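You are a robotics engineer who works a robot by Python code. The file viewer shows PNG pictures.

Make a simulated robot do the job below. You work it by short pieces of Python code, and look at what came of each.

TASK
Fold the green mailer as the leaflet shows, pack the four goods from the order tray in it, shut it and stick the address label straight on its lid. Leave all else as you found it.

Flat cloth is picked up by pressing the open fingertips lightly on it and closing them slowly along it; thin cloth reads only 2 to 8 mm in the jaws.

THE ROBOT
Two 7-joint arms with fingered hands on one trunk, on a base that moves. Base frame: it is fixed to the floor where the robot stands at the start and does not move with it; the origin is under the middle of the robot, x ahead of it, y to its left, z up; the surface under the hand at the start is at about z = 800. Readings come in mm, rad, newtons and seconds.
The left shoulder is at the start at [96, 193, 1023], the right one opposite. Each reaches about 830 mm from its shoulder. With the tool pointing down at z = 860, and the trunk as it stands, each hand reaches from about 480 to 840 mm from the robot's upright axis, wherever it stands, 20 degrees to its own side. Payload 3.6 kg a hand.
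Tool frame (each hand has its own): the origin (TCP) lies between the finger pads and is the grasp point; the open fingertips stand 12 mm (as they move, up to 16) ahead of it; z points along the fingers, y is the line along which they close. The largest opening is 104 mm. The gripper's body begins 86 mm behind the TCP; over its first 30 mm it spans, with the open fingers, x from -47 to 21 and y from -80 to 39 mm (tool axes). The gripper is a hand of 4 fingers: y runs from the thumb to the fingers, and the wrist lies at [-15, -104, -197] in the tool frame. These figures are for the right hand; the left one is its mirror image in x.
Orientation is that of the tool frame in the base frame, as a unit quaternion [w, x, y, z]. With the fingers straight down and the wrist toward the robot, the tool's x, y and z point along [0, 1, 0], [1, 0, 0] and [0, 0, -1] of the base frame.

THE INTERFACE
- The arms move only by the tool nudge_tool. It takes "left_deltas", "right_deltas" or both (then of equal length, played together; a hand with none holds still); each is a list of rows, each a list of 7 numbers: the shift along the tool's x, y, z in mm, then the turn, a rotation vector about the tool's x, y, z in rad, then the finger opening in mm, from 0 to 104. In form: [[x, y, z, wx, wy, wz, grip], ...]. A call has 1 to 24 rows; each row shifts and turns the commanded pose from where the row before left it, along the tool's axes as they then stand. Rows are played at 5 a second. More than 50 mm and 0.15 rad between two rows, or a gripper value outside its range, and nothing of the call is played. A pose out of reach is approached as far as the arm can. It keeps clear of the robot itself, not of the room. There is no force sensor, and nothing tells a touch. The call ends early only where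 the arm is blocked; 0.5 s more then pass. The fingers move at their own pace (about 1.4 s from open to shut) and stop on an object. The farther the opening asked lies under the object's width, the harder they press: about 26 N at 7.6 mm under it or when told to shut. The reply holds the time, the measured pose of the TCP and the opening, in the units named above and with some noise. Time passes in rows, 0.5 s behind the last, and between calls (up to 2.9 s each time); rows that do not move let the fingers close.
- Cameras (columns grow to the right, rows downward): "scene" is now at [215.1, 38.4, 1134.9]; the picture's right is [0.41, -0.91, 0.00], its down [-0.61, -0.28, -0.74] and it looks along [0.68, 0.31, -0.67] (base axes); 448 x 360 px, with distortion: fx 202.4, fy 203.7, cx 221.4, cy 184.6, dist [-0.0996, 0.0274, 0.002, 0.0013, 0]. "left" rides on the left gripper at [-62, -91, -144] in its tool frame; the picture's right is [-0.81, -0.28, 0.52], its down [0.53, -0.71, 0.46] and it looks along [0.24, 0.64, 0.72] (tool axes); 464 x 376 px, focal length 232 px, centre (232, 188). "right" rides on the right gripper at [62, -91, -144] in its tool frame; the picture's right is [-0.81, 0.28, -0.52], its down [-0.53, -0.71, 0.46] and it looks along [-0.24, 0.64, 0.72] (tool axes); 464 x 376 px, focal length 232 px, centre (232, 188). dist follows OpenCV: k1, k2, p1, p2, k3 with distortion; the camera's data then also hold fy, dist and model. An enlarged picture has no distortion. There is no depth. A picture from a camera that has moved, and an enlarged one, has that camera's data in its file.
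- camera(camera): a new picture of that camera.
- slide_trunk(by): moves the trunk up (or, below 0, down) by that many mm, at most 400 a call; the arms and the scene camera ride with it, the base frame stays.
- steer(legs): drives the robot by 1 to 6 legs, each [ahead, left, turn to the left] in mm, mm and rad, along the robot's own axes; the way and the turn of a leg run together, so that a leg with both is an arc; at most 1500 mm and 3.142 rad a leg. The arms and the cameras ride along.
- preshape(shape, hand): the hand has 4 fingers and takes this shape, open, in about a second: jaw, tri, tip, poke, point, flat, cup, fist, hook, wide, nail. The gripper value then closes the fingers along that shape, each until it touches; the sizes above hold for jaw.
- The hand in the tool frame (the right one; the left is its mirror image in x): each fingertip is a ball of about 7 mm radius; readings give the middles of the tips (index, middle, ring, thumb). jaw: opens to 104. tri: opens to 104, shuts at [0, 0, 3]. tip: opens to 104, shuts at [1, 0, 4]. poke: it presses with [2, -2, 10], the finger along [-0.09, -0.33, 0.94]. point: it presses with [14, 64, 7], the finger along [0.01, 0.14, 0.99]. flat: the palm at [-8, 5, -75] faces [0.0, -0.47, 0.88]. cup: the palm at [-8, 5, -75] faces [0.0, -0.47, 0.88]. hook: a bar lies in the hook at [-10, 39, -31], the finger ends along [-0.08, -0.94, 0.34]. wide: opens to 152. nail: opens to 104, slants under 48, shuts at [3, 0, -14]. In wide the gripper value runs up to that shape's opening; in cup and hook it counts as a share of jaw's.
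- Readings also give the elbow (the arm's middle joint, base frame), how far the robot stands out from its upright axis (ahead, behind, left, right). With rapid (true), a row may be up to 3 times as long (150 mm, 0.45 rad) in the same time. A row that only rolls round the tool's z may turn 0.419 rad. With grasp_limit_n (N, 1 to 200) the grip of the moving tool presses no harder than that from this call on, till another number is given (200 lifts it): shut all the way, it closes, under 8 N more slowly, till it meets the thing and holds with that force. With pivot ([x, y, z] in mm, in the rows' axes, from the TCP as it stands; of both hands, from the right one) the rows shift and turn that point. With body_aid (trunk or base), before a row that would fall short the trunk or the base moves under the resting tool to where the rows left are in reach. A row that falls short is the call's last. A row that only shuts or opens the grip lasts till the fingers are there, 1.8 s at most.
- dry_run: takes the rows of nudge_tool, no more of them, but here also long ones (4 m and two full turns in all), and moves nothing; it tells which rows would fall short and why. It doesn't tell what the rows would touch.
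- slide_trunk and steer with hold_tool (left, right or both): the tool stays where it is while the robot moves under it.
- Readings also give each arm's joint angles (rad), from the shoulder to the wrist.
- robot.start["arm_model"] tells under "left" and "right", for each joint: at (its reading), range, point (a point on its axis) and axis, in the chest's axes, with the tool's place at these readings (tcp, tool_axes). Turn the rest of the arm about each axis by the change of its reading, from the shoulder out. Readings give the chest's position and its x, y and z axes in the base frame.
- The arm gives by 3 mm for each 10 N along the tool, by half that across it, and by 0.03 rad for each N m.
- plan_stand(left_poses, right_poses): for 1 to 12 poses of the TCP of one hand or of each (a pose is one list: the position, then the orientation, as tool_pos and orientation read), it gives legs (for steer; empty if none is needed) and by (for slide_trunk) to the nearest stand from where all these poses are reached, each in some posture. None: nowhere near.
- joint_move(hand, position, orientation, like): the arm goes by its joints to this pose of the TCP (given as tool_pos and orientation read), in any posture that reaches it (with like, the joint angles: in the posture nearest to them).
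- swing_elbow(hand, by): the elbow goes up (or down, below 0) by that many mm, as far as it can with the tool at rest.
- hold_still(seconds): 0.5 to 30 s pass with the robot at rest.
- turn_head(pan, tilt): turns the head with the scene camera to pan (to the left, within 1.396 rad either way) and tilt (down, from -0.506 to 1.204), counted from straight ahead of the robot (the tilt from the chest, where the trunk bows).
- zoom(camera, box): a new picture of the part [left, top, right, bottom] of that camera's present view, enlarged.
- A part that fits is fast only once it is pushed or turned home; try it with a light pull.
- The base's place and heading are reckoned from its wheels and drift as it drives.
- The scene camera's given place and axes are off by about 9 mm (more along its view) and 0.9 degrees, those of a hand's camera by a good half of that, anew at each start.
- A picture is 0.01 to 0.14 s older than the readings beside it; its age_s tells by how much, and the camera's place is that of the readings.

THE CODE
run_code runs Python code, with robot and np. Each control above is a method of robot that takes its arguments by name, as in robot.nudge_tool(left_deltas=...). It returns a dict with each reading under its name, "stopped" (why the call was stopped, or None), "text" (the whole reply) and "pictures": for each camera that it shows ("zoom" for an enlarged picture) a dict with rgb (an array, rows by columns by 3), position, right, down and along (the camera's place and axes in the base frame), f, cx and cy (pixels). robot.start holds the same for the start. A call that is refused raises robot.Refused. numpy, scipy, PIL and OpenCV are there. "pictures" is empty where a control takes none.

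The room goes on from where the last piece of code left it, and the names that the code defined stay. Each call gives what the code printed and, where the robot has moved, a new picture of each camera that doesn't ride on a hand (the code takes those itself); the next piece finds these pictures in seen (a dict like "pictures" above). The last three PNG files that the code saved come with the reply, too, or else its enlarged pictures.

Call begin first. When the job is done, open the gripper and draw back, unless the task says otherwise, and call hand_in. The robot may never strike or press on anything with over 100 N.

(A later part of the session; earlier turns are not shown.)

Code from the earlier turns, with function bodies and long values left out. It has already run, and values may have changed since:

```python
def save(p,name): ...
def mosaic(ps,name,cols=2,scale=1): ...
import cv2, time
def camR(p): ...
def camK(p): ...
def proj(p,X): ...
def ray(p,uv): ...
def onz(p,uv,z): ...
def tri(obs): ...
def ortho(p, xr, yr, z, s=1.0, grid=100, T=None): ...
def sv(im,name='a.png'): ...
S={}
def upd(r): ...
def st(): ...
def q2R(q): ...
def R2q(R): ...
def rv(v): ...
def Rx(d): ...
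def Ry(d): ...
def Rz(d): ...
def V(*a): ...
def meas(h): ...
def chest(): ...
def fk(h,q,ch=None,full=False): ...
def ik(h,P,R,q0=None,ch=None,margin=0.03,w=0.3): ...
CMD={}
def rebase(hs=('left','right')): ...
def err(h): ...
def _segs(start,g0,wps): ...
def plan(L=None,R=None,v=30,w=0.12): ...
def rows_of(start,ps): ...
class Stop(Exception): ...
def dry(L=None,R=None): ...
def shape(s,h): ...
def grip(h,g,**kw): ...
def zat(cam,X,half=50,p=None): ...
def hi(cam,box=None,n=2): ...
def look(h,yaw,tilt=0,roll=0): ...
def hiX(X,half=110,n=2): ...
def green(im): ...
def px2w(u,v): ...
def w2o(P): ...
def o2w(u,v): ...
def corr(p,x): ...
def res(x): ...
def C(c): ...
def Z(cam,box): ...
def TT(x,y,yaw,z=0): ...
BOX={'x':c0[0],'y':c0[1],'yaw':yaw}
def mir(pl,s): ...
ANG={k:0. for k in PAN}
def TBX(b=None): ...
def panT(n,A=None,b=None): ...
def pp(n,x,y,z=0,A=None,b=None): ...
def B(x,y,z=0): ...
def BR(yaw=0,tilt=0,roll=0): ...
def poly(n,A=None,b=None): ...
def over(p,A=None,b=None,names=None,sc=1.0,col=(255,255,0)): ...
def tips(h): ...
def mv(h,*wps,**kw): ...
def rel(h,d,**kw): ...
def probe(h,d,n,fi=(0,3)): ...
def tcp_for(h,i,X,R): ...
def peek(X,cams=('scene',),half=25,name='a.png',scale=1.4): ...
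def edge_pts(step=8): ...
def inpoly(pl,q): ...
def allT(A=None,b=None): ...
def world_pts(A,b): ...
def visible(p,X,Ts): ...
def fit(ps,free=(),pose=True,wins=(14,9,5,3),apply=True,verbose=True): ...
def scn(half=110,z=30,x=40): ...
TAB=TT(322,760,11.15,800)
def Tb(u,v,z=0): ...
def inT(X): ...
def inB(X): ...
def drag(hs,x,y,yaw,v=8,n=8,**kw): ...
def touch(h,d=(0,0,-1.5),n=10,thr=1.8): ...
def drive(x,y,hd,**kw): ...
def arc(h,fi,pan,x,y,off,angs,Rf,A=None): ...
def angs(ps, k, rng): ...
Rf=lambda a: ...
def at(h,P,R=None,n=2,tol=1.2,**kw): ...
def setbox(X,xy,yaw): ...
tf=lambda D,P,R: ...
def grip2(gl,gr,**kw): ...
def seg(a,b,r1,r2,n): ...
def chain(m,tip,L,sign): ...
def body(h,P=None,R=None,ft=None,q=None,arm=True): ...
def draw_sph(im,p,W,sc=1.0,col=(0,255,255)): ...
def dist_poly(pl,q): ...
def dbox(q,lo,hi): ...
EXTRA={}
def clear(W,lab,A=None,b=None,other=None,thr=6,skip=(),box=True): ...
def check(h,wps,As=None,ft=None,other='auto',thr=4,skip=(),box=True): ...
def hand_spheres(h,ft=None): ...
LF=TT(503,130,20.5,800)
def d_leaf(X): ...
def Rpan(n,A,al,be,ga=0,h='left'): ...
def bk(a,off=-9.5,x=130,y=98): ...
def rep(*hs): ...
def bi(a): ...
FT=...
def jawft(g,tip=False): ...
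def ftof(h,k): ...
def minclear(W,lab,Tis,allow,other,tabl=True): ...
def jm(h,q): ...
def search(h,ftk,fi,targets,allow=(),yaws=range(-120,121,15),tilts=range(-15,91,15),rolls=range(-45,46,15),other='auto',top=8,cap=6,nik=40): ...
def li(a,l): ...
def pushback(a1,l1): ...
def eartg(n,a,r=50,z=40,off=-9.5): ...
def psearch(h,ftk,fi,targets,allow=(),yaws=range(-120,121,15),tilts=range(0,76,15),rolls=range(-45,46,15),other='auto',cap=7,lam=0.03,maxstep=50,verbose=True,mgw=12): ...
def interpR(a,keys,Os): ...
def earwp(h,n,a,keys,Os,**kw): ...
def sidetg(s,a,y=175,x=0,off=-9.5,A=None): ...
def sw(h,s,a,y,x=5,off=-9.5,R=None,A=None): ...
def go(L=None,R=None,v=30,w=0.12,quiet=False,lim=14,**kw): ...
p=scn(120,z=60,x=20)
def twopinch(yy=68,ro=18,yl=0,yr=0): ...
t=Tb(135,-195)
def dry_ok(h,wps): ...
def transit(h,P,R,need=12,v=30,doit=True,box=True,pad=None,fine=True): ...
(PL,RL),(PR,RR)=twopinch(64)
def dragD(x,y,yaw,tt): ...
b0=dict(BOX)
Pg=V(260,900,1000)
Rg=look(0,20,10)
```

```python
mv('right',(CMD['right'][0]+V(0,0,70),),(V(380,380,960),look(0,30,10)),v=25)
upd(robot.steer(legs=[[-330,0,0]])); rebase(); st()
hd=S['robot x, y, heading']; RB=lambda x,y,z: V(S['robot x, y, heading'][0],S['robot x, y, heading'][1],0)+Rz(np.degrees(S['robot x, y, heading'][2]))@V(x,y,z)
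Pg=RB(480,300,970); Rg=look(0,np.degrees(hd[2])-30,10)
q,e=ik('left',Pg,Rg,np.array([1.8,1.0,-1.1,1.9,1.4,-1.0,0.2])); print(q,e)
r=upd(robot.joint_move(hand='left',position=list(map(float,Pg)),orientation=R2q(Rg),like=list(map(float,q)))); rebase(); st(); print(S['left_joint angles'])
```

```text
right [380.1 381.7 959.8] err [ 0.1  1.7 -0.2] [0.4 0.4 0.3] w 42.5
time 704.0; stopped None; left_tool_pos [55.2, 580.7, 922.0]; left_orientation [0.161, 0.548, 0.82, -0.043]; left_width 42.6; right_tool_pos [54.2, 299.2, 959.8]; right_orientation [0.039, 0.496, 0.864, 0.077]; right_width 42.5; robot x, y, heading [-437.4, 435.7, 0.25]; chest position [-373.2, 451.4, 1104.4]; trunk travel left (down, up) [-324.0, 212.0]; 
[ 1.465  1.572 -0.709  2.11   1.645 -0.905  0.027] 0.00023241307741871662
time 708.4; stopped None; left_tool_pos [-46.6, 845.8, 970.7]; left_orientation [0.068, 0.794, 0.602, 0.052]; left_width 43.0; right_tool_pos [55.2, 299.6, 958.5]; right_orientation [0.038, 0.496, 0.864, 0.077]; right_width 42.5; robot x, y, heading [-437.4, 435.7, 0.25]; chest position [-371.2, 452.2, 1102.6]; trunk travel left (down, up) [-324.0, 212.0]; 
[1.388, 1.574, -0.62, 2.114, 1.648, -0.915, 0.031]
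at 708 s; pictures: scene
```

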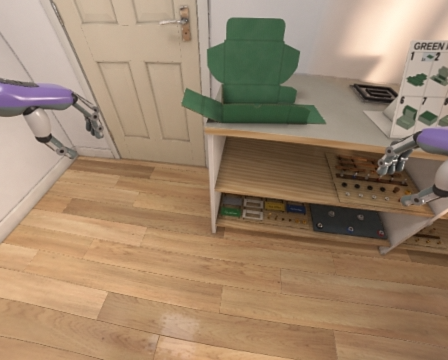

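```python
_go1=go
def go(L=None,R=None,**kw):
    r=_go1(L,R,**kw)
    for h,x in(('left',L),('right',R)):
        q=S[h+'_joint angles']
        if x is not None and (q[5]>-0.25 or jm(h,np.array(q))<0.08): print('  WARN',h,q)
    return r
t=Tb(-470,-200); drive(t[0],t[1],0.195); upd(robot.turn_head(pan=0,tilt=0.8))
p=scn(125,z=60,x=20); fit([p],['outL','front','back'],wins=(20,14,9,5,3)); sv(over(p),'b.png')
sv(ortho(hi('scene'),(-60,680),(-750,60),0,1.0,50,TAB))
```

```text
robot [-95.1, 473.7, 0.204] None
{'x': 476.3, 'y': 635.0, 'yaw': 21.4, 'outL': 26.4, 'front': 87.0, 'back': 79.9} n 358 med 0.33
at 712 s; pictures: scene, b.png, a.png
```

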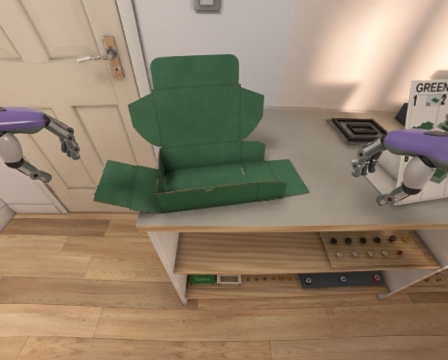

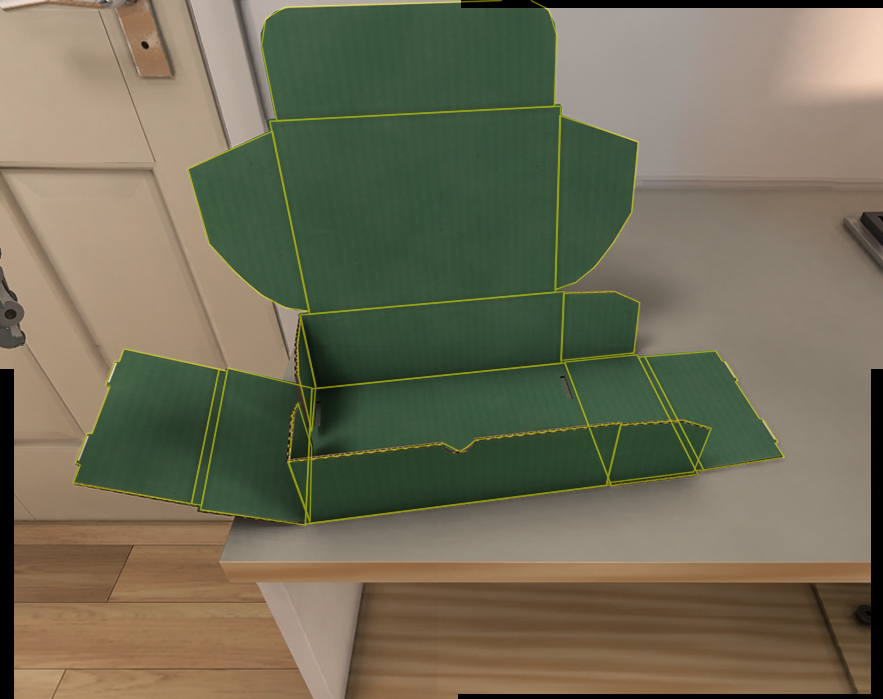

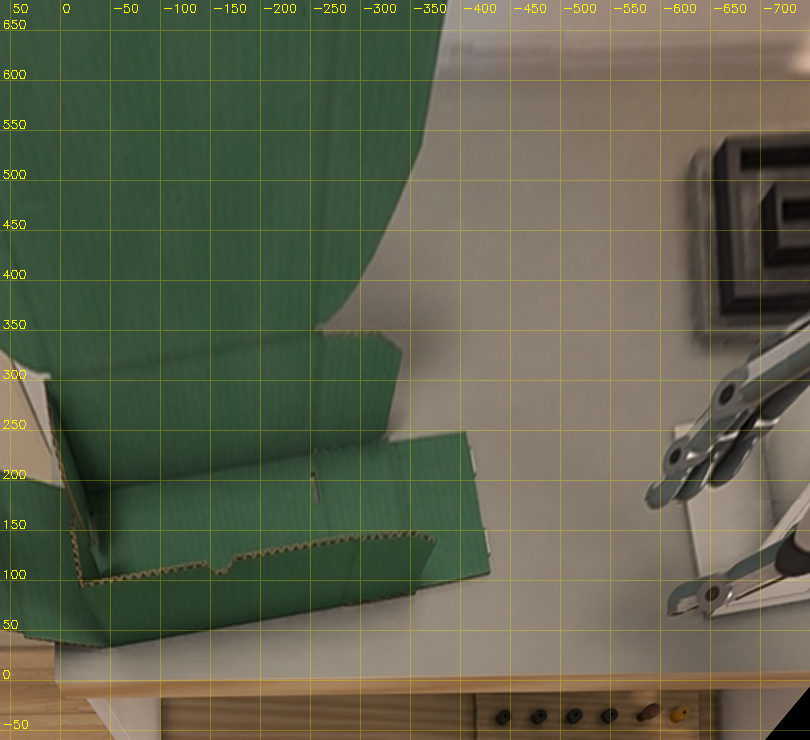

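```python
def retab(du,dv,dy):
    global TAB,LF
    T2=TAB@TT(du,dv,dy); LF=T2@np.linalg.inv(TAB)@LF; TAB=T2
retab(-2,5,0.65)
def tyaw(): return np.degrees(np.arctan2(TAB[1,0],TAB[0,0]))
def thd(d=0): return np.radians(tyaw()+d)
def movebox(u,v_,yaw,yy=64,stages=3):
    (PL,RL),(PR,RR)=twopinch(yy); t=Tb(u,v_); yaw=yaw+tyaw()
    transit('left',PL+V(0,0,55),RL); transit('right',PR+V(0,0,55),RR)
    go(L=[(PL,)],R=[(PR,)],v=10); print(grip2(0,0,grasp_limit_n=12)); b0=dict(BOX)
    for tt in np.arange(1,stages+1)/stages:
        drag(['left','right'],b0['x']+(t[0]-b0['x'])*tt,b0['y']+(t[1]-b0['y'])*tt,b0['yaw']+(yaw-b0['yaw'])*tt,v=8,n=4,lim=6,quiet=True)
    grip2(44,44); go(L=[(CMD['left'][0]+V(0,0,60),)],R=[(CMD['right'][0]+V(0,0,60),)])
def park(h,x=450,y=300,z=970,yaw=30):
    s_=1 if h=='left' else -1; transit(h,RB(x,y*s_,z),look(0,np.degrees(S['robot x, y, heading'][2])-yaw*s_,10),fine=False)
movebox(135,-195,-25); park('left'); park('right')
p=scn(125,z=60,x=20); fit([p],['outL','front','back'],wins=(14,9,5,3)); sv(over(p)); print(inT(B(0,0)),inT(B(-71,-269)))
```

```text
left at [378.8 664.4 907.4] [ 0.2 -1.1 -0.5] [-0.  -0.1 -0.2]
right at [424.8 546.  907.1] [-0.5 -0.3 -0.8] [0.2 0.1 0.1]
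left [377.2 662.6 854. ] err [-1.4 -2.9  1.1] [ 0.1 -0.1 -0.1] w 43.0
right [426.1 547.6 853.1] err [0.8 1.3 0.2] [0.2 0.1 0.1] w 42.5
(0.0, 0.3)
left [428.  680.1 913.5] err [ 0.  -1.7  0.6] [-0.  -0.1  0. ] w 42.8
right [398.5 556.6 913.5] err [-0.2 -0.6  0.6] [ 0.  -0.1  0.1] w 43.1
{'x': 483.0, 'y': 603.2, 'yaw': -13.0, 'outL': 24.7, 'front': 90.4, 'back': 80.4} n 360 med 0.37
[ 127.44  -191.441    1.457] [ -49.972 -405.747    1.457]
at 736 s; pictures: scene, a.png
```

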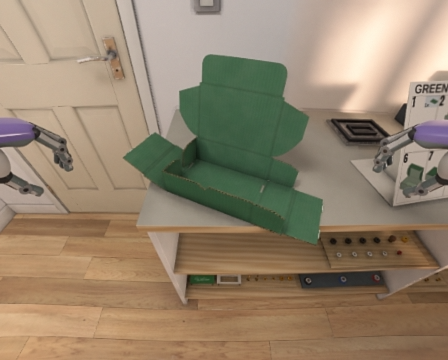

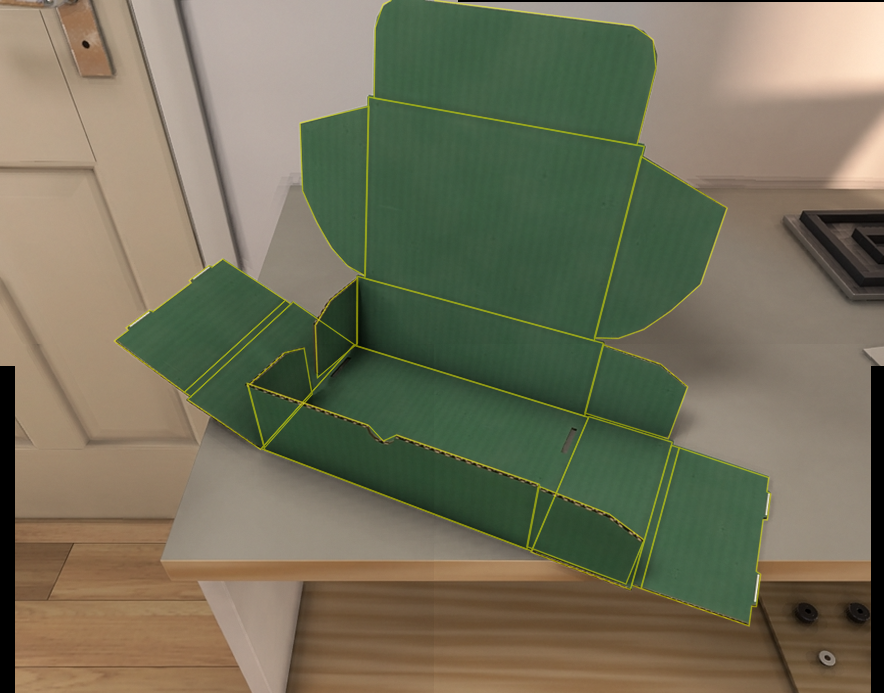

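```python
t=Tb(-410,-210); drive(t[0],t[1],thd(-5))
p=scn(135,z=60,x=20); fit([p],['outL','front','back'],wins=(14,9,5,3))
grip('left',104); shape('point','right')
def hold(h,x,y,yaw,lean,thr=4.5,tilt=1,tr=True):
    s_=1 if h=='right' else -1; R=BR(yaw,tilt,-lean*s_); P=tcp_for(h,3,B(x,y,13),R)
    # level thumb and lowest finger
    for k in range(2):
        z=[(R@np.array(t_))[2] for t_ in S[h+'_fingertips']]; tilt+=np.degrees((z[3]-min(z[:3]))/118); R=BR(yaw,tilt,-lean*s_)
    P=tcp_for(h,3,B(x,y,13),R); print([inB(P+R@np.array(t_)).round(0) for t_ in S[h+'_fingertips']])
    check(h,[(P+V(0,0,40),R),(P,R)],thr=3)
    if tr: transit(h,P+V(0,0,90),R); 
    else: mv(h,(P+V(0,0,8),R),v=15)
    mv(h,(P,R),v=15); touch(h,thr=thr)
hold('left',-10,82,-80,12)
fw=TBX()[:3,0]; lf=TBX()[:3,1]
KB=[-15,30,60,90,120]
OsB=psearch('right','point',0,[eartg('beR',a,z=43) for a in KB],allow=[('t0','beR'),('t3','beR')],yaws=range(60,136,15),tilts=(30,45,60),lam=0.06)
OsF=psearch('right','point',0,[eartg('feR',a,z=43) for a in KB],allow=[('t0','feR'),('t3','feR')],yaws=range(30,121,15),tilts=(30,45,60),lam=0.06)
```

```text
robot [-41.5, 476.3, 0.121] None
{'x': 483.2, 'y': 604.0, 'yaw': -12.9, 'outL': 24.8, 'front': 90.4, 'back': 80.3} n 360 med 0.31
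[array([  5., -33.,  13.]), array([ 21., -31.,  18.]), array([ 36., -29.,  23.]), array([-10.,  82.,  13.])]
0  {}
1  {}
left at [488.2 627.6 906.4] [-0.1 -0.6 -0.7] [-0.1  0.1 -0.1]
left [487.3 626.1 816.3] err [-1.  -2.1 -0.8] [-0.1  0.1 -0.1] w 95.9
left touch -0.8 [-0.4, -1.4, -1.2, 0.3, 1.8, 3.2, 6.1] tips z [809.1 812.8 819.9 811.4] cmd [488.3 628.2 806.6]
0 (60, 30, 30) ik 0 clr -1.2 f0-beR mg 0.46
1 (60, 30, 30) ik 0 clr 7.3 f0-beR mg 0.49
2 (60, 30, 30) ik 0 clr 8.0 t0-beR mg 0.54
3 (60, 30, 30) ik 0 clr 8.0 t0-beR mg 0.61
4 (60, 30, 30) ik 0 clr 7.6 f0-beR mg 0.72
0 (75, 60, -30) ik 0 clr 7.6 f0-feR mg 0.29
1 (90, 45, -15) ik 0 clr 8.0 t0-feR mg 0.38
2 (90, 45, -15) ik 0 clr 8.0 t0-feR mg 0.45
3 (90, 45, -15) ik 0 clr 8.0 t0-feR mg 0.49
4 (90, 45, -15) ik 0 clr 8.0 t0-feR mg 0.49
at 759 s; pictures: scene, 809_zoom.png, 810_zoom.png, 811_zoom.png
```

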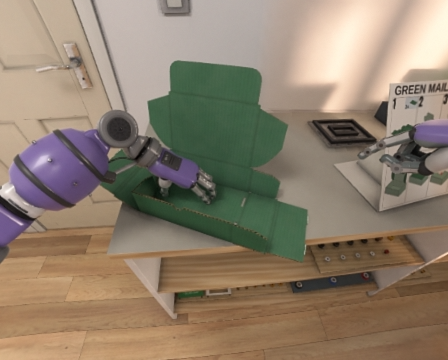

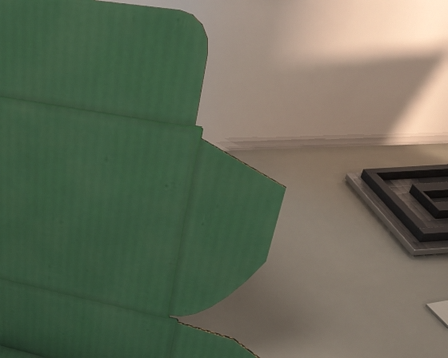

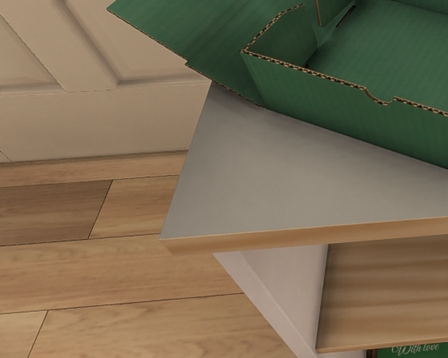

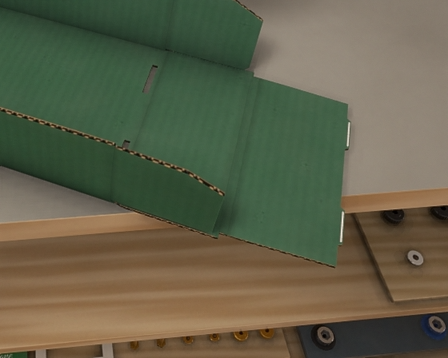

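```python
OsB=[(66,30,30)]+OsB[1:]
w0=earwp('right','beR',-22,KB,OsB,z=43); pre=(w0[0]+V(0,0,10)-lf*45,w0[1])
check('right',[pre,w0],thr=40,skip=('table',))
transit('right',*pre); print(clear(*body('right'),thr=40,box=False))
mv('right',w0,v=12)
mv('right',*[earwp('right','beR',a,KB,OsB,z=43) for a in np.linspace(-15,121,20)]); rep('right')
p=scn(110,z=50,x=20); angs([p],'back',np.arange(70,100,1.)); angs([p],'beR',np.arange(90,160,2.)); a=over(p)
mv('right',*[earwp('right','beR',a,KB,OsB,z=43) for a in np.arange(112,50,-10)])
p=scn(135,z=70,x=20); angs([p],'back',np.arange(70,100,1.)); angs([p],'beR',np.arange(40,140,1.)); fit([p],['front','back','beR'],wins=(7,5,3)); mosaic([a,over(p)],'a.png')
```

```text
0  {'f0-beR': 31.5, 't0-beR': 20.7, 'f3-inR': 39.7, 'palm-leaflet': 31.8, 'wrist-leaflet': -7.8}
1  {'f0-beR': 20.7, 'f3-beR': 27.7, 't0-beR': 18.0, 't3-beR': 12.9, 'f3-outR': 39.1, 't3-outR': 39.7, 'f3-spR': 37.1, 't3-spR': 38.9, 'f3-inR': 28.6, 't3-inR': 36.0, 'fore-leaflet': 34.2, 'wrist-leaflet': -11.3}
right at [524.4 333.7 811.8] [ 0.4  0.3 -0.6] [-0.  0.  0.]
{'f1-table': 26.6, 'f2-table': 21.2, 'f3-table': 30.0, 't1-table': 32.7, 't2-table': 28.2, 't3-table': 38.4, 'wrist-table': 35.1, 'palm-leaflet': 32.1, 'wrist-leaflet': -8.4}
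right [534.2 376.9 802.5] err [ 0.2 -0.3  0.1] [-0.  0.  0.] w 0.0
right [470.1 455.7 815.4] err [-0.2  0.4  0.3] [-0.   0.  -0.1] w 0.0
right err [-0.2  0.4  0.3] [-0.   0.  -0.1] tips [[36.0, -97.0, 53.0], [39.0, -190.0, 49.0], [52.0, -200.0, 45.0], [24.0, -137.0, 57.0]]
back 85.0 score 14.9 median 4.6
beR 124.0 score 4.4 median 1.9
right [468.3 398.4 808.9] err [ 0.3 -0.3  0.9] [-0.   0.  -0.1] w 95.9
back 83.0 score 25.4 median 8.8
beR 90.0 score 5.3 median 1.5
{'x': 483.4, 'y': 604.0, 'yaw': -12.9, 'front': 90.7, 'back': 82.9, 'beR': 90.8} n 301 med 0.42
at 782 s; pictures: scene, a.png
```

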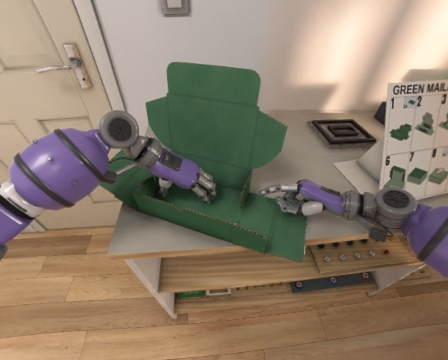

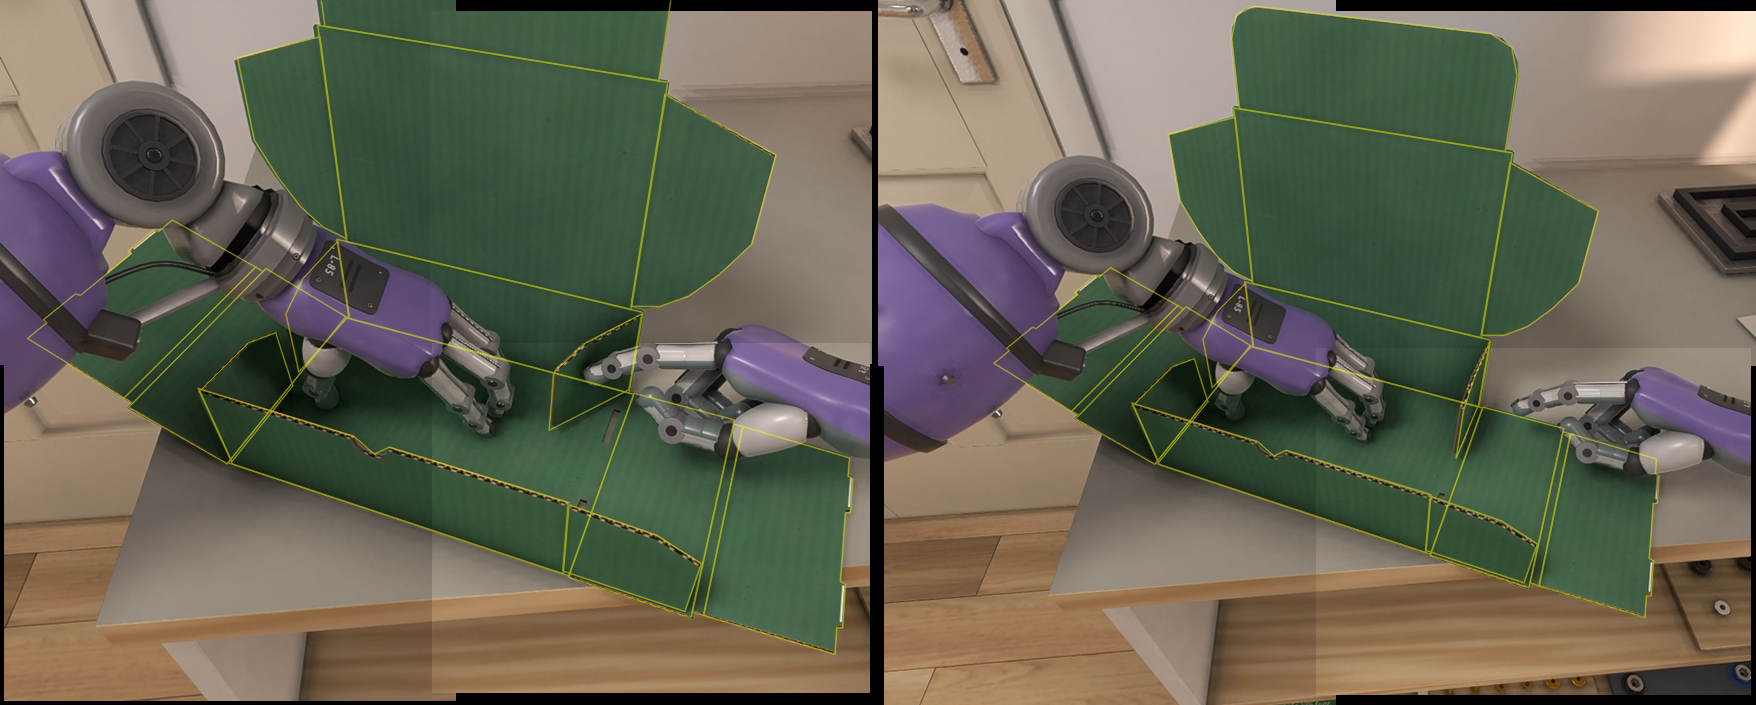

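```python
w0=earwp('right','feR',-18,KB,OsF,z=43); pre=(w0[0]+V(0,0,15)-lf*45,w0[1])
check('right',[pre,w0],thr=12)
transit('right',*pre)
p=hi('scene'); sv(ortho(p,(-60,680),(-900,-400),0,1.5,50,TAB),'a.png')
Ti=np.linalg.inv(TAB); print((Ti@LF@V(0,0,0,1)),(Ti@LF@V(192,0,0,1)))
im=p['rgb'].copy()
pts=np.array([(LF@V(*x,1))[:3] for x in [(192,0,0),(0,0,0),(156,0,263),(156,-428,263),(0,-428,0),(0,0,0)]]); cv2.polylines(im,[proj(p,pts).astype(np.int32)],False,(255,0,0),1); sv(im,'b.png')
```

```text
0  {}
1  {}
right at [332.3 390.2 810. ] [0.4 0.4 0.1] [ 0.   0.3 -0. ]
[  55.755 -653.11    -0.       1.   ] [ 245.204 -621.916   -0.       1.   ]
at 791 s; pictures: scene, a.png, b.png
```

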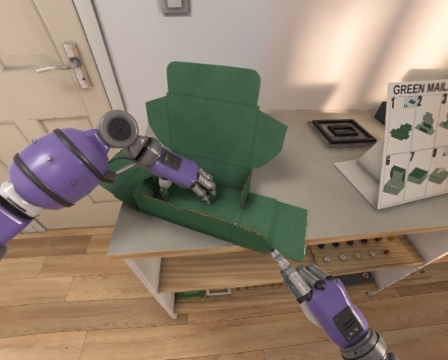

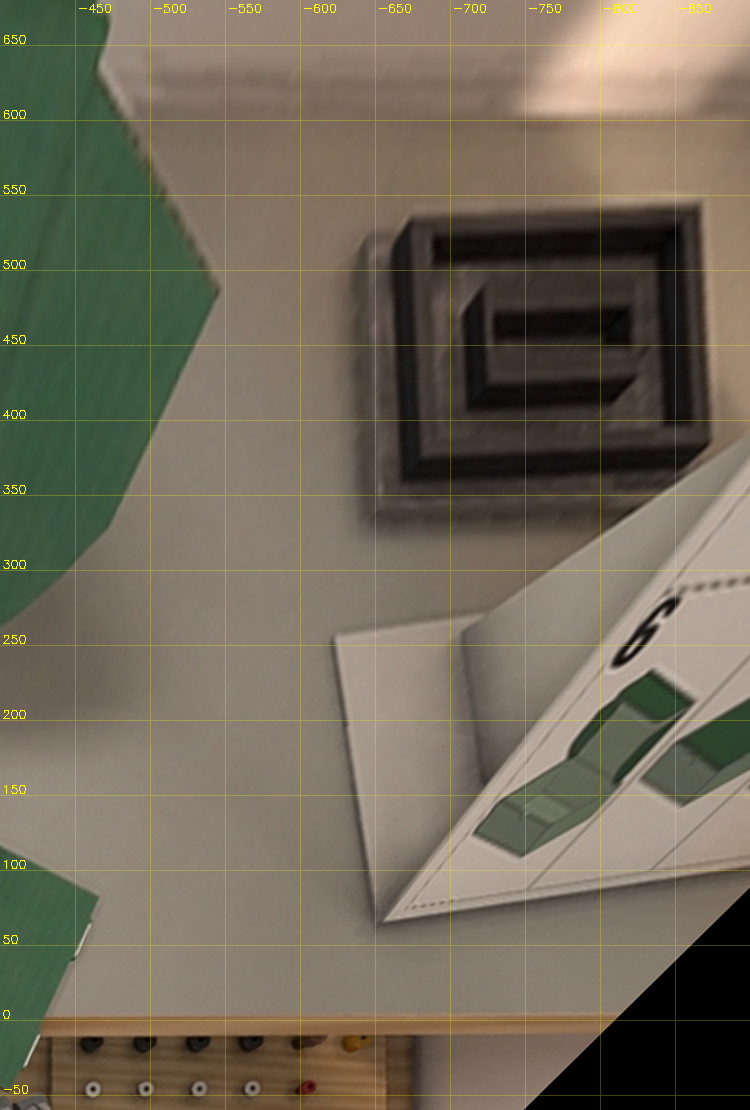

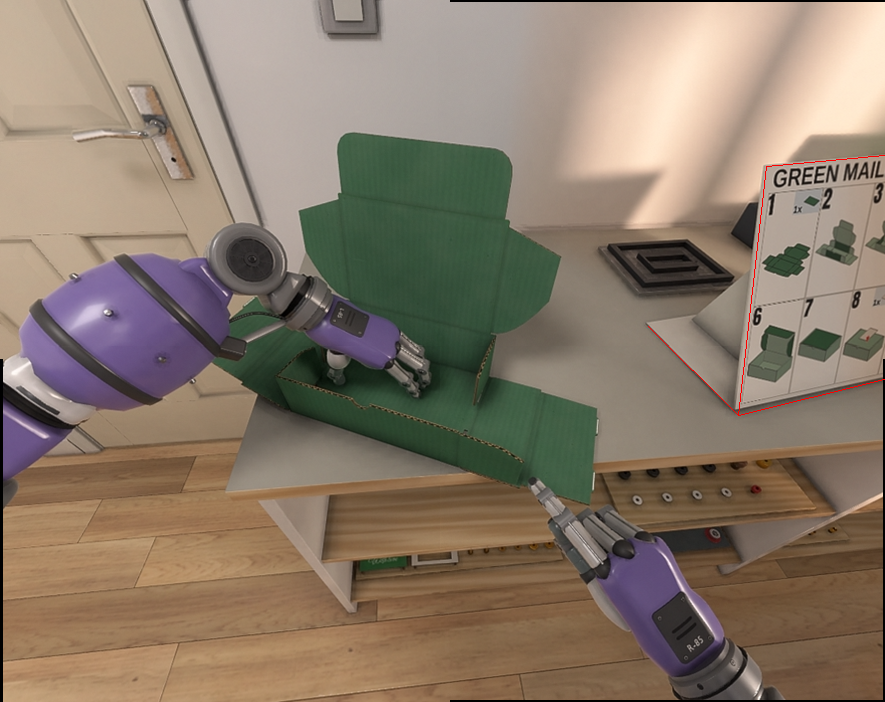

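```python
LF=TAB@TT(7,0,0)@np.linalg.inv(TAB)@LF
_go2=go; GUARD={'m':6}
def go(L=None,R=None,**kw):
    for h,x in(('left',L),('right',R)):
        if x is None: continue
        ps=plan(**{('L' if h=='left' else 'R'):x},v=30,w=0.2)[h]; hs=hand_spheres(h); q=S[h+'_joint angles']
        def dmin(W): 
            d={n:float((f_(W[:,:3])-W[:,3]).min()) for n,f_ in EXTRA.items()}; d['wall']=float((615-((W[:,:3]-TAB[:3,3])@TAB[:3,0])-W[:,3]).min()); n=min(d,key=d.get); return d[n],n
        d0=dmin(body(h)[0])[0]
        for i,(p_,R_,g_) in enumerate(ps):
            W=body(h,p_,R_,hs,None)[0]; d,n=dmin(W)
            if d<200 and (i%3==0 or i==len(ps)-1):
                q,e=ik(h,p_,R_,q); d,n=dmin(body(h,p_,R_,hs,q)[0])
            if d<min(GUARD['m'],d0-1): raise Stop('guard: %s %s %.0f at row %d'%(h,n,d,i))
    return _go2(L,R,**kw)
mv('right',w0,v=12)
mv('right',*[earwp('right','feR',a,KB,OsF,z=43) for a in np.linspace(-12,118,20)]); rep('right')
p=scn(110,z=50,x=20); angs([p],'feR',np.arange(90,160,2.)); a=over(p)
mv('right',*[earwp('right','feR',a,KB,OsF,z=43) for a in np.arange(110,50,-10)])
mv('right',(CMD['right'][0]-lf*50+V(0,0,50)+fw*10,),v=25)
p=scn(135,z=70,x=20); angs([p],'feR',np.arange(40,140,1.)); fit([p,hi('right')],['front','back','beR','feR'],wins=(7,5,3)); mosaic([a,over(p)],'a.png')
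```

```text
right [341.4 435.  794.9] err [-0.6  1.3  0. ] [-0.1 -0.3 -0. ] w 95.9
right [436.4 466.1 802.6] err [ 0.5  1.  -0.5] [-0.1 -0.1  0.1] w 0.0
right err [ 0.5  1.  -0.5] [-0.1 -0.1  0.1] tips [[-29.0, -98.0, 43.0], [-20.0, -191.0, 37.0], [-7.0, -200.0, 42.0], [-39.0, -138.0, 38.0]]
feR 90.0 score 3.1 median 1.2
right [416.4 420.5 801.2] err [-0.2  0.4 -0.9] [-0.2 -0.2  0.1] w 0.0
right [412.9 370.7 852.2] err [-2.2  1.5  0.1] [-0.2 -0.1 -0.1] w 0.0
feR 88.0 score 5.1 median 1.4
{'x': 483.5, 'y': 603.6, 'yaw': -12.8, 'front': 87.6, 'back': 83.0, 'beR': 94.4, 'feR': 87.9} n 504 med 0.49
at 811 s; pictures: scene, a.png
```

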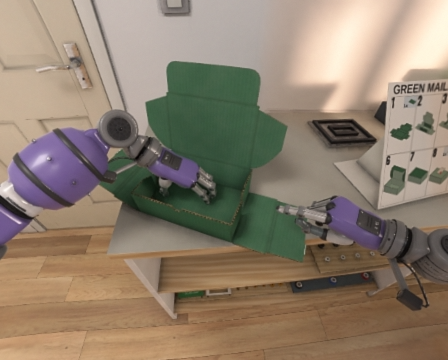

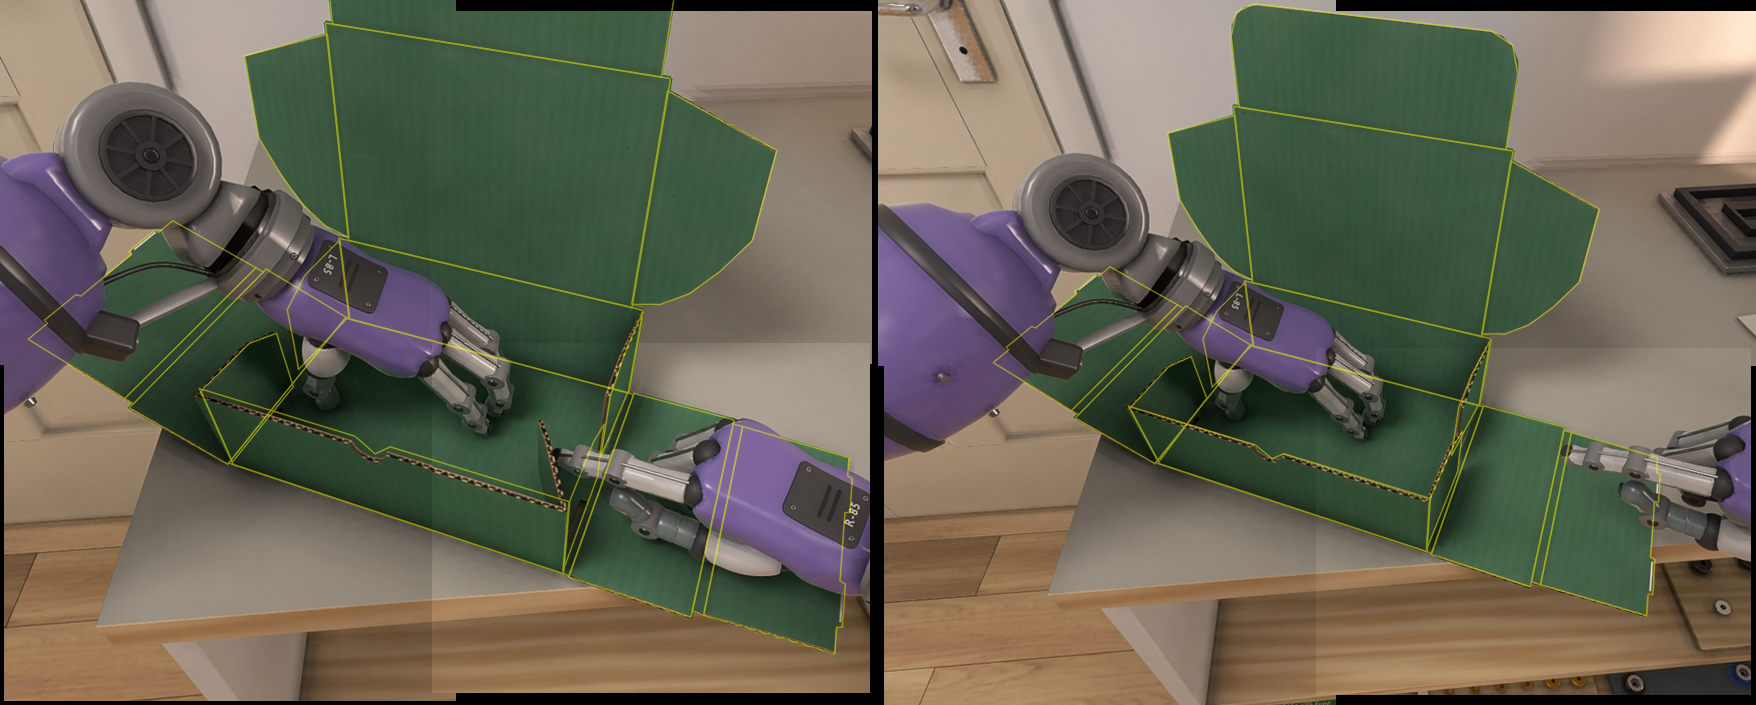

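```python
tg=[(pp('dustR',250,-150,-9.5,{'back':a}),{'back':a}) for a in(75,95)]
Os=psearch('right','point',0,tg,allow=[('t0','dustR')],yaws=range(45,136,15),tilts=(0,15,30,45,60),lam=0.1,cap=10)
peek(B(0,-115,35),('right','scene'),half=45);
```

```text
0 (60, 15, 45) ik 0 clr 6.1 f0-dustR mg 0.72
1 (60, 15, 45) ik 0 clr 8.0 t0-dustR mg 0.75
at 814 s; pictures: a.png
```

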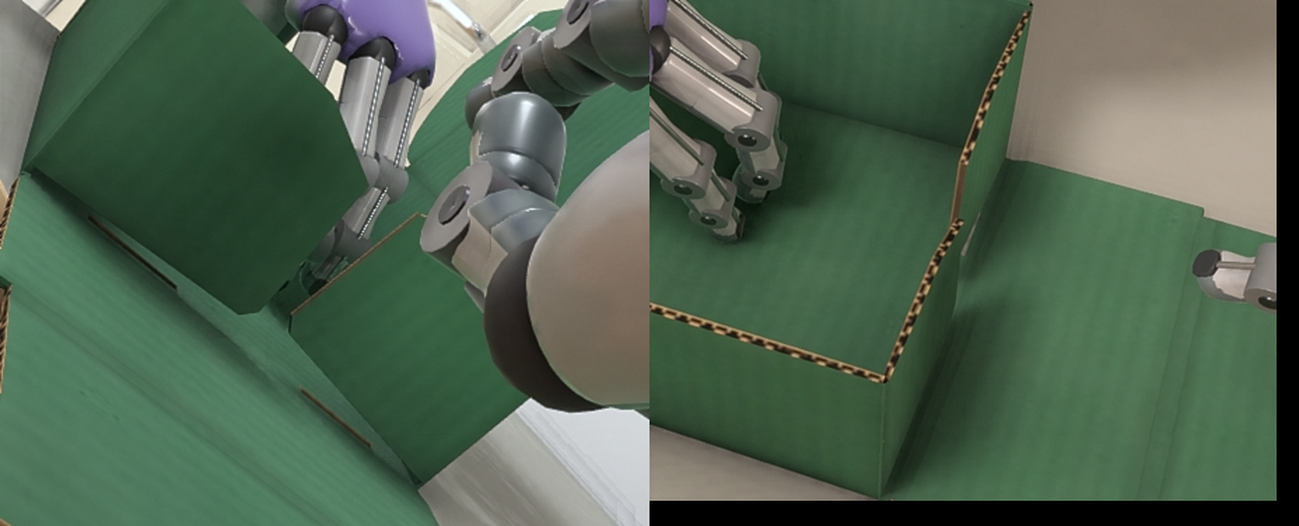

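```python
R=BR(*Os[0])
def dw(a,y=-145): return (tcp_for('right',0,pp('dustR',245,y,-9.5,{'back':a}),R),R)
pre=dw(74,-190); check('right',[pre,dw(74)],thr=15)
transit('right',*pre); mv('right',dw(75),v=12)
mv('right',*[dw(a) for a in np.linspace(78,98,8)])
p=scn(135,z=70,x=20); ANG['back']=92; fit([p],['back','lid','dustR'],wins=(9,5,3)); a=over(p)
mv('right',dw(76),pre,v=12)
p=scn(135,z=70,x=20); ANG.update(dustR=0,lid=0); angs([p],'back',np.arange(70,100,1.)); fit([p],['back','lid','dustR','front'],wins=(7,5,3)); mosaic([a,over(p)],'a.png')
```

```text
0  {}
1  {'wrist-leaflet': 14.4}
right at [539.9 340.6 934.7] [0.2 0.6 0.2] [ 0.3  0.  -0.2]
right [546.4 384.5 935.3] err [-0.5  0.  -0.2] [ 0.3  0.  -0.2] w 0.0
right [482.1 400.4 943.4] err [ 0.3  1.2 -0.7] [ 0.2  0.1 -0.4] w 96.2
{'x': 483.5, 'y': 603.8, 'yaw': -12.7, 'back': 91.3, 'lid': 7.4, 'dustR': 8.0} n 306 med 0.36
right [537.5 339.4 934.3] err [-2.2 -0.6 -0.2] [ 0.3  0.  -0.1] w 0.0
back 90.0 score 27.3 median 10.0
{'x': 483.4, 'y': 603.7, 'yaw': -12.7, 'back': 87.5, 'lid': 3.1, 'dustR': 3.3, 'front': 87.9} n 306 med 0.36
at 833 s; pictures: scene, a.png
```

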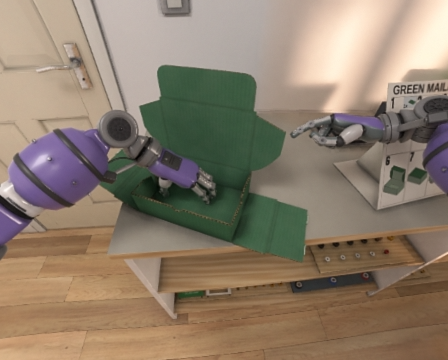

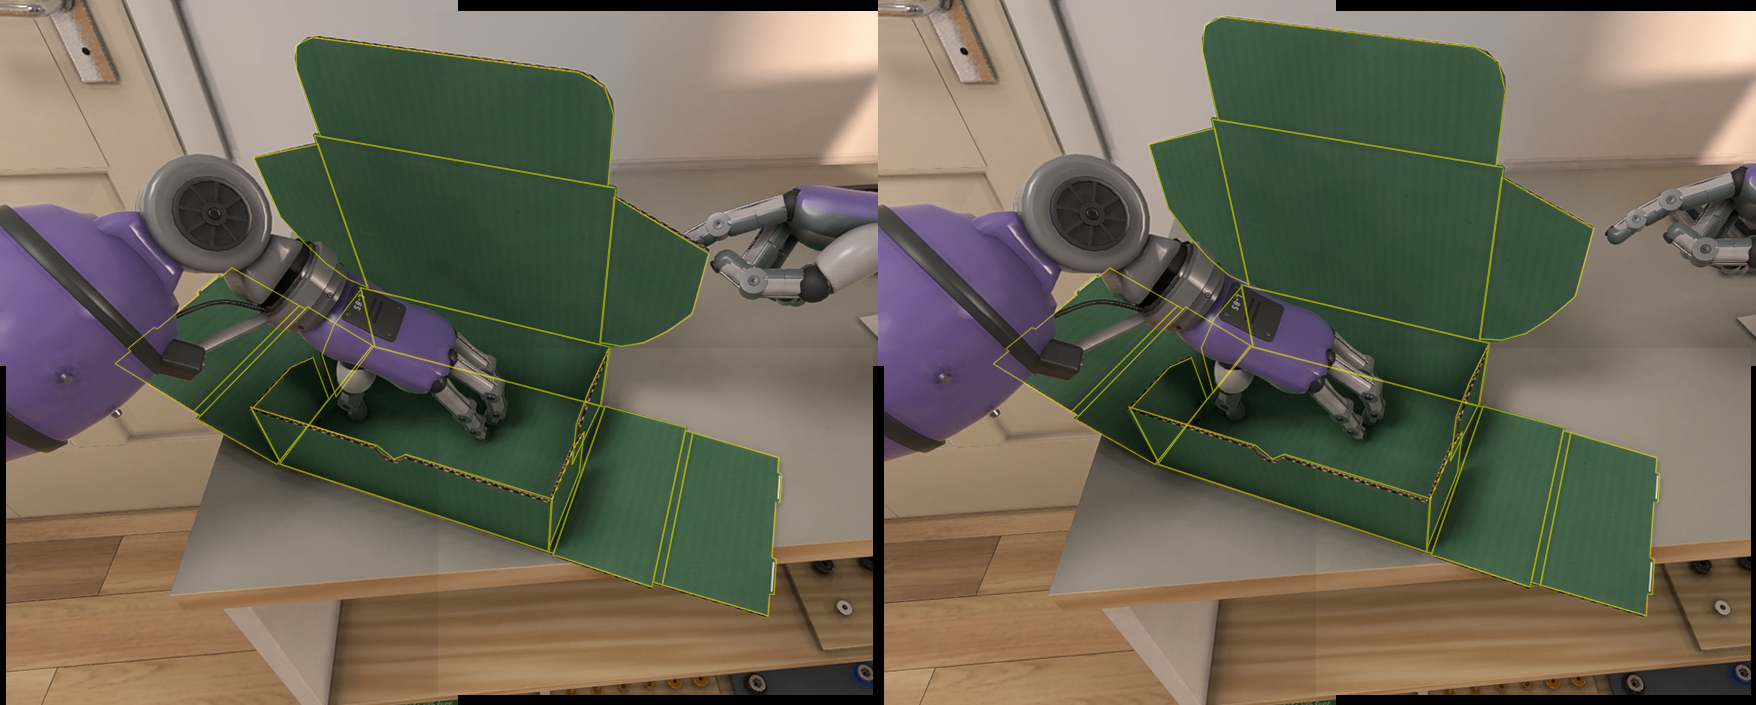

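```python
KS=[-6,15,40,65,90]; XS=[-52,-45,-30,-15,-10]; YS=[254,250,240,230,225]
tg=[sidetg('R',a,y,x) for a,x,y in zip(KS,XS,YS)]
print(inT(tg[0][0]))
OsS=psearch('right','point',0,tg,allow=[('t0','inR')],yaws=range(30,106,15),tilts=(45,60,75,90,105),lam=0.08)
q=S['right_joint angles']
for (X,A),o in zip(tg,OsS):
    R=BR(*o); q,e=ik('right',tcp_for('right',0,X,R),R,q); print(q.round(2))
```

```text
[ -23.814 -399.094  -22.154]
0 (60, 105, -15) ik 0 clr 1.7 f0-inR mg 0.28
1 (60, 105, -15) ik 0 clr 6.6 f0-inR mg 0.45
2 (30, 90, 15) ik 0 clr 7.1 f2-table mg 0.77
3 (30, 75, 15) ik 0 clr 8.0 t0-inR mg 0.43
4 (30, 75, 15) ik 0 clr 8.0 t0-inR mg 0.45
[ 0.58  0.36 -0.66  0.92  0.42  1.73  0.11]
[ 0.52  0.49 -0.68  1.24  0.5   1.55  0.01]
[ 0.37  0.7  -0.62  1.73  0.62  1.07 -0.2 ]
[ 0.32  0.75 -0.57  2.07  0.98  0.65 -0.51]
[ 0.33  0.49 -0.47  2.06  0.77  0.42 -0.44]
at 833 s; pictures: none, as the robot has not moved
```

```python
park('right',430,330,960)
shape('nail','right'); grip('right',50); FT['nail50']=S['right_fingertips']
KS=[-4,15,35,60]; XS=[-50,-45,-35,-20]
tg=[sidetg('R',a,259,x) for a,x in zip(KS,XS)]
OsS=psearch('right','nail50',3,tg,allow=[('t3','inR')],yaws=range(45,106,15),tilts=(0,10,20,30),rolls=(-15,0,15),lam=0.1)
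q=S['right_joint angles']
for (X,A),o in zip(tg,OsS):
    R=BR(*o); q,e=ik('right',tcp_for('right',3,X,R),R,q); print(q.round(2))
```

```text
0 (105, 30, -15) ik 0 clr 3.4 f3-inR mg 0.45
1 (105, 30, -15) ik 0 clr 8.0 t3-inR mg 0.37
2 (105, 30, -15) ik 0 clr 8.0 t3-inR mg 0.34
3 (105, 30, -15) ik 0 clr 8.0 t3-inR mg 0.36
[ 0.87  1.26 -0.8   2.07  2.32 -0.52 -1.68]
[ 0.96  1.32 -0.78  2.14  2.3  -0.53 -1.53]
[ 1.1   1.3  -0.76  2.18  2.17 -0.58 -1.27]
[ 1.29  1.14 -0.77  2.15  1.93 -0.68 -0.92]
at 842 s; pictures: scene
```

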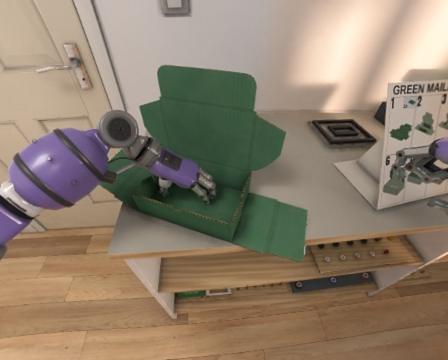

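```python
R=BR(85,22,0)
def tw(a,y=259,off=-9.5): return (tcp_for('right',3,sidetg('R',a,y,np.interp(a,KS,XS),off)[0],R),R)
W0=[tw(0,286,25),tw(0,284,-16),tw(0,259,-16)]
check('right',W0,thr=8); check('right',[tw(a) for a in (0,15,35,60)],[{'outR':a} for a in (0,15,35,60)],thr=8)
q=S['right_joint angles']
for w_ in W0+[tw(60)]: q,e=ik('right',*w_,q); print(q.round(2))
```

```text
0  {}
1  {'f0-inR': 6.5, 'f1-inR': 5.8, 't0-inR': -5.2, 't0-table': 3.4}
2  {'f0-outR': 7.8, 't0-outR': 7.9, 'f0-spR': 6.5, 't0-spR': 3.1, 'f0-inR': 6.5, 'f1-inR': 5.8, 'f3-inR': 4.4, 't0-inR': -5.2, 't3-inR': 1.9, 'f0-table': 7.9, 't0-table': -3.7}
0  {'f3-inR': 2.1, 't0-inR': 1.3, 't3-inR': -3.6, 't0-table': 2.8}
1  {'f3-inR': 5.4, 't3-inR': -0.4}
2  {'t3-inR': 0.0}
3  {'t3-inR': 0.0}
[ 1.04  1.43 -0.86  2.21  2.   -0.46 -0.91]
[ 0.87  1.34 -0.77  2.14  1.94 -0.46 -0.98]
[ 0.98  1.26 -0.86  2.15  1.76 -0.47 -0.8 ]
[ 1.63  1.16 -1.1   2.18  1.66 -0.67 -0.29]
at 842 s; pictures: none, as the robot has not moved
```

```python
R=BR(100,32,-15)
W0=[tw(0,286,25),tw(0,284,-17),tw(0,260,-17)]
check('right',W0,thr=6)
transit('right',*W0[0]); mv('right',*W0[1:],v=10); print(S['right_joint angles'])
mv('right',*[tw(a,258) for a in np.linspace(0,60,14)]); rep()
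p=scn(135,z=70,x=20); ANG['outR']=55; fit([p],['outR','inR','back'],wins=(14,9,5,3)); sv(over(p))
```

```text
0  {}
1  {'t0-inR': 1.9}
2  {'t0-inR': 1.9}
  WARN right [1.492, 1.489, -1.47, 2.169, 2.88, -0.4, -2.077]
  WARN right [1.494, 1.489, -1.47, 2.169, 2.878, -0.4, -2.072]
right at [378.5 363.7 830.2] [ 0.1  0.6 -0. ] [ 0.2  0.  -0.2]
right [385.2 389.5 788.5] err [1.1 1.  0.3] [ 0.2 -0.1 -0.2] w 50.2
[1.164, 1.342, -1.196, 2.098, 2.73, -0.344, -2.019]
right [426.6 452.  923.8] err [ 0.5  0.8 -0.3] [ 0.2  0.1 -0.2] w 50.2
left err [ 0.5 -2.1  6.7] [-0.2 -0.2  0. ] tips [[5.0, -29.0, 7.0], [21.0, -33.0, 12.0], [37.0, -31.0, 19.0], [-10.0, 80.0, 9.0]]
right err [ 0.5  0.8 -0.3] [ 0.2  0.1 -0.2] tips [[-30.0, -141.0, 149.0], [-21.0, -189.0, 161.0], [-6.0, -196.0, 169.0], [-19.0, -195.0, 115.0]]
{'x': 483.3, 'y': 604.1, 'yaw': -12.8, 'outR': 54.8, 'inR': 13.9, 'back': 87.4} n 298 med 0.4
at 857 s; pictures: scene, a.png
```

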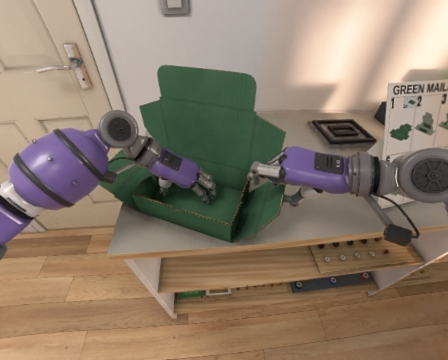

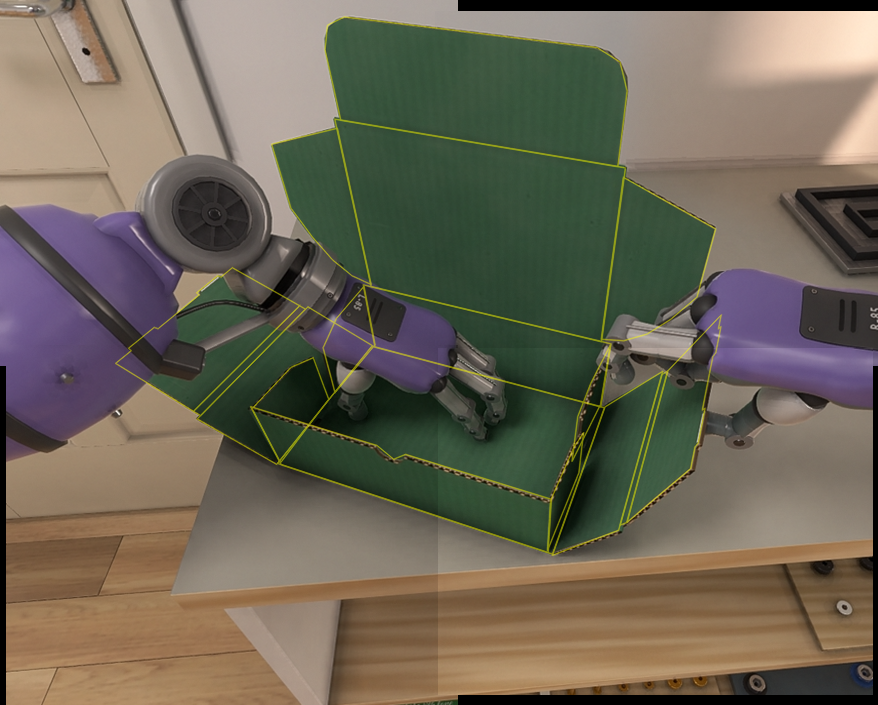

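```python
def tw2(h,s,A,y,x,R,fi=3,off=-9.5): return (tcp_for(h,fi,pp('in'+s,x,y*(1 if s=='L' else -1),off,A),R),R)
wp=[tw2('right','R',{'outR':a,'spR':7,'inR':7},255,-15,BR(np.interp(a,[55,90],[100,90]),np.interp(a,[55,90],[32,25]),np.interp(a,[55,90],[-15,-8]))) for a in np.linspace(58,92,8)]
check('right',wp[-1:],{'outR':90,'spR':7,'inR':7})
mv('right',*wp); rep('right')
p=scn(135,z=70,x=20); ANG.update(outR=88,spR=7,inR=7); fit([p],['outR','inR','back','front'],wins=(9,5,3)); sv(over(p))
peek(B(0,-115,60),('right','scene','left'),half=45,name='b.png',scale=1.2);
```

```text
0  {'t3-inR': -4.7}
right [453.7 535.8 941.2] err [0.1 0.2 0.1] [ 0.4 -0.1 -0. ] w 50.1
right err [0.1 0.2 0.1] [ 0.4 -0.1 -0. ] tips [[-17.0, -49.0, 164.0], [-12.0, -97.0, 181.0], [4.0, -104.0, 189.0], [-15.0, -108.0, 137.0]]
{'x': 483.0, 'y': 603.8, 'yaw': -12.9, 'outR': 90.2, 'inR': 4.7, 'back': 87.4, 'front': 88.3} n 233 med 0.26
at 868 s; pictures: scene, a.png, b.png
```

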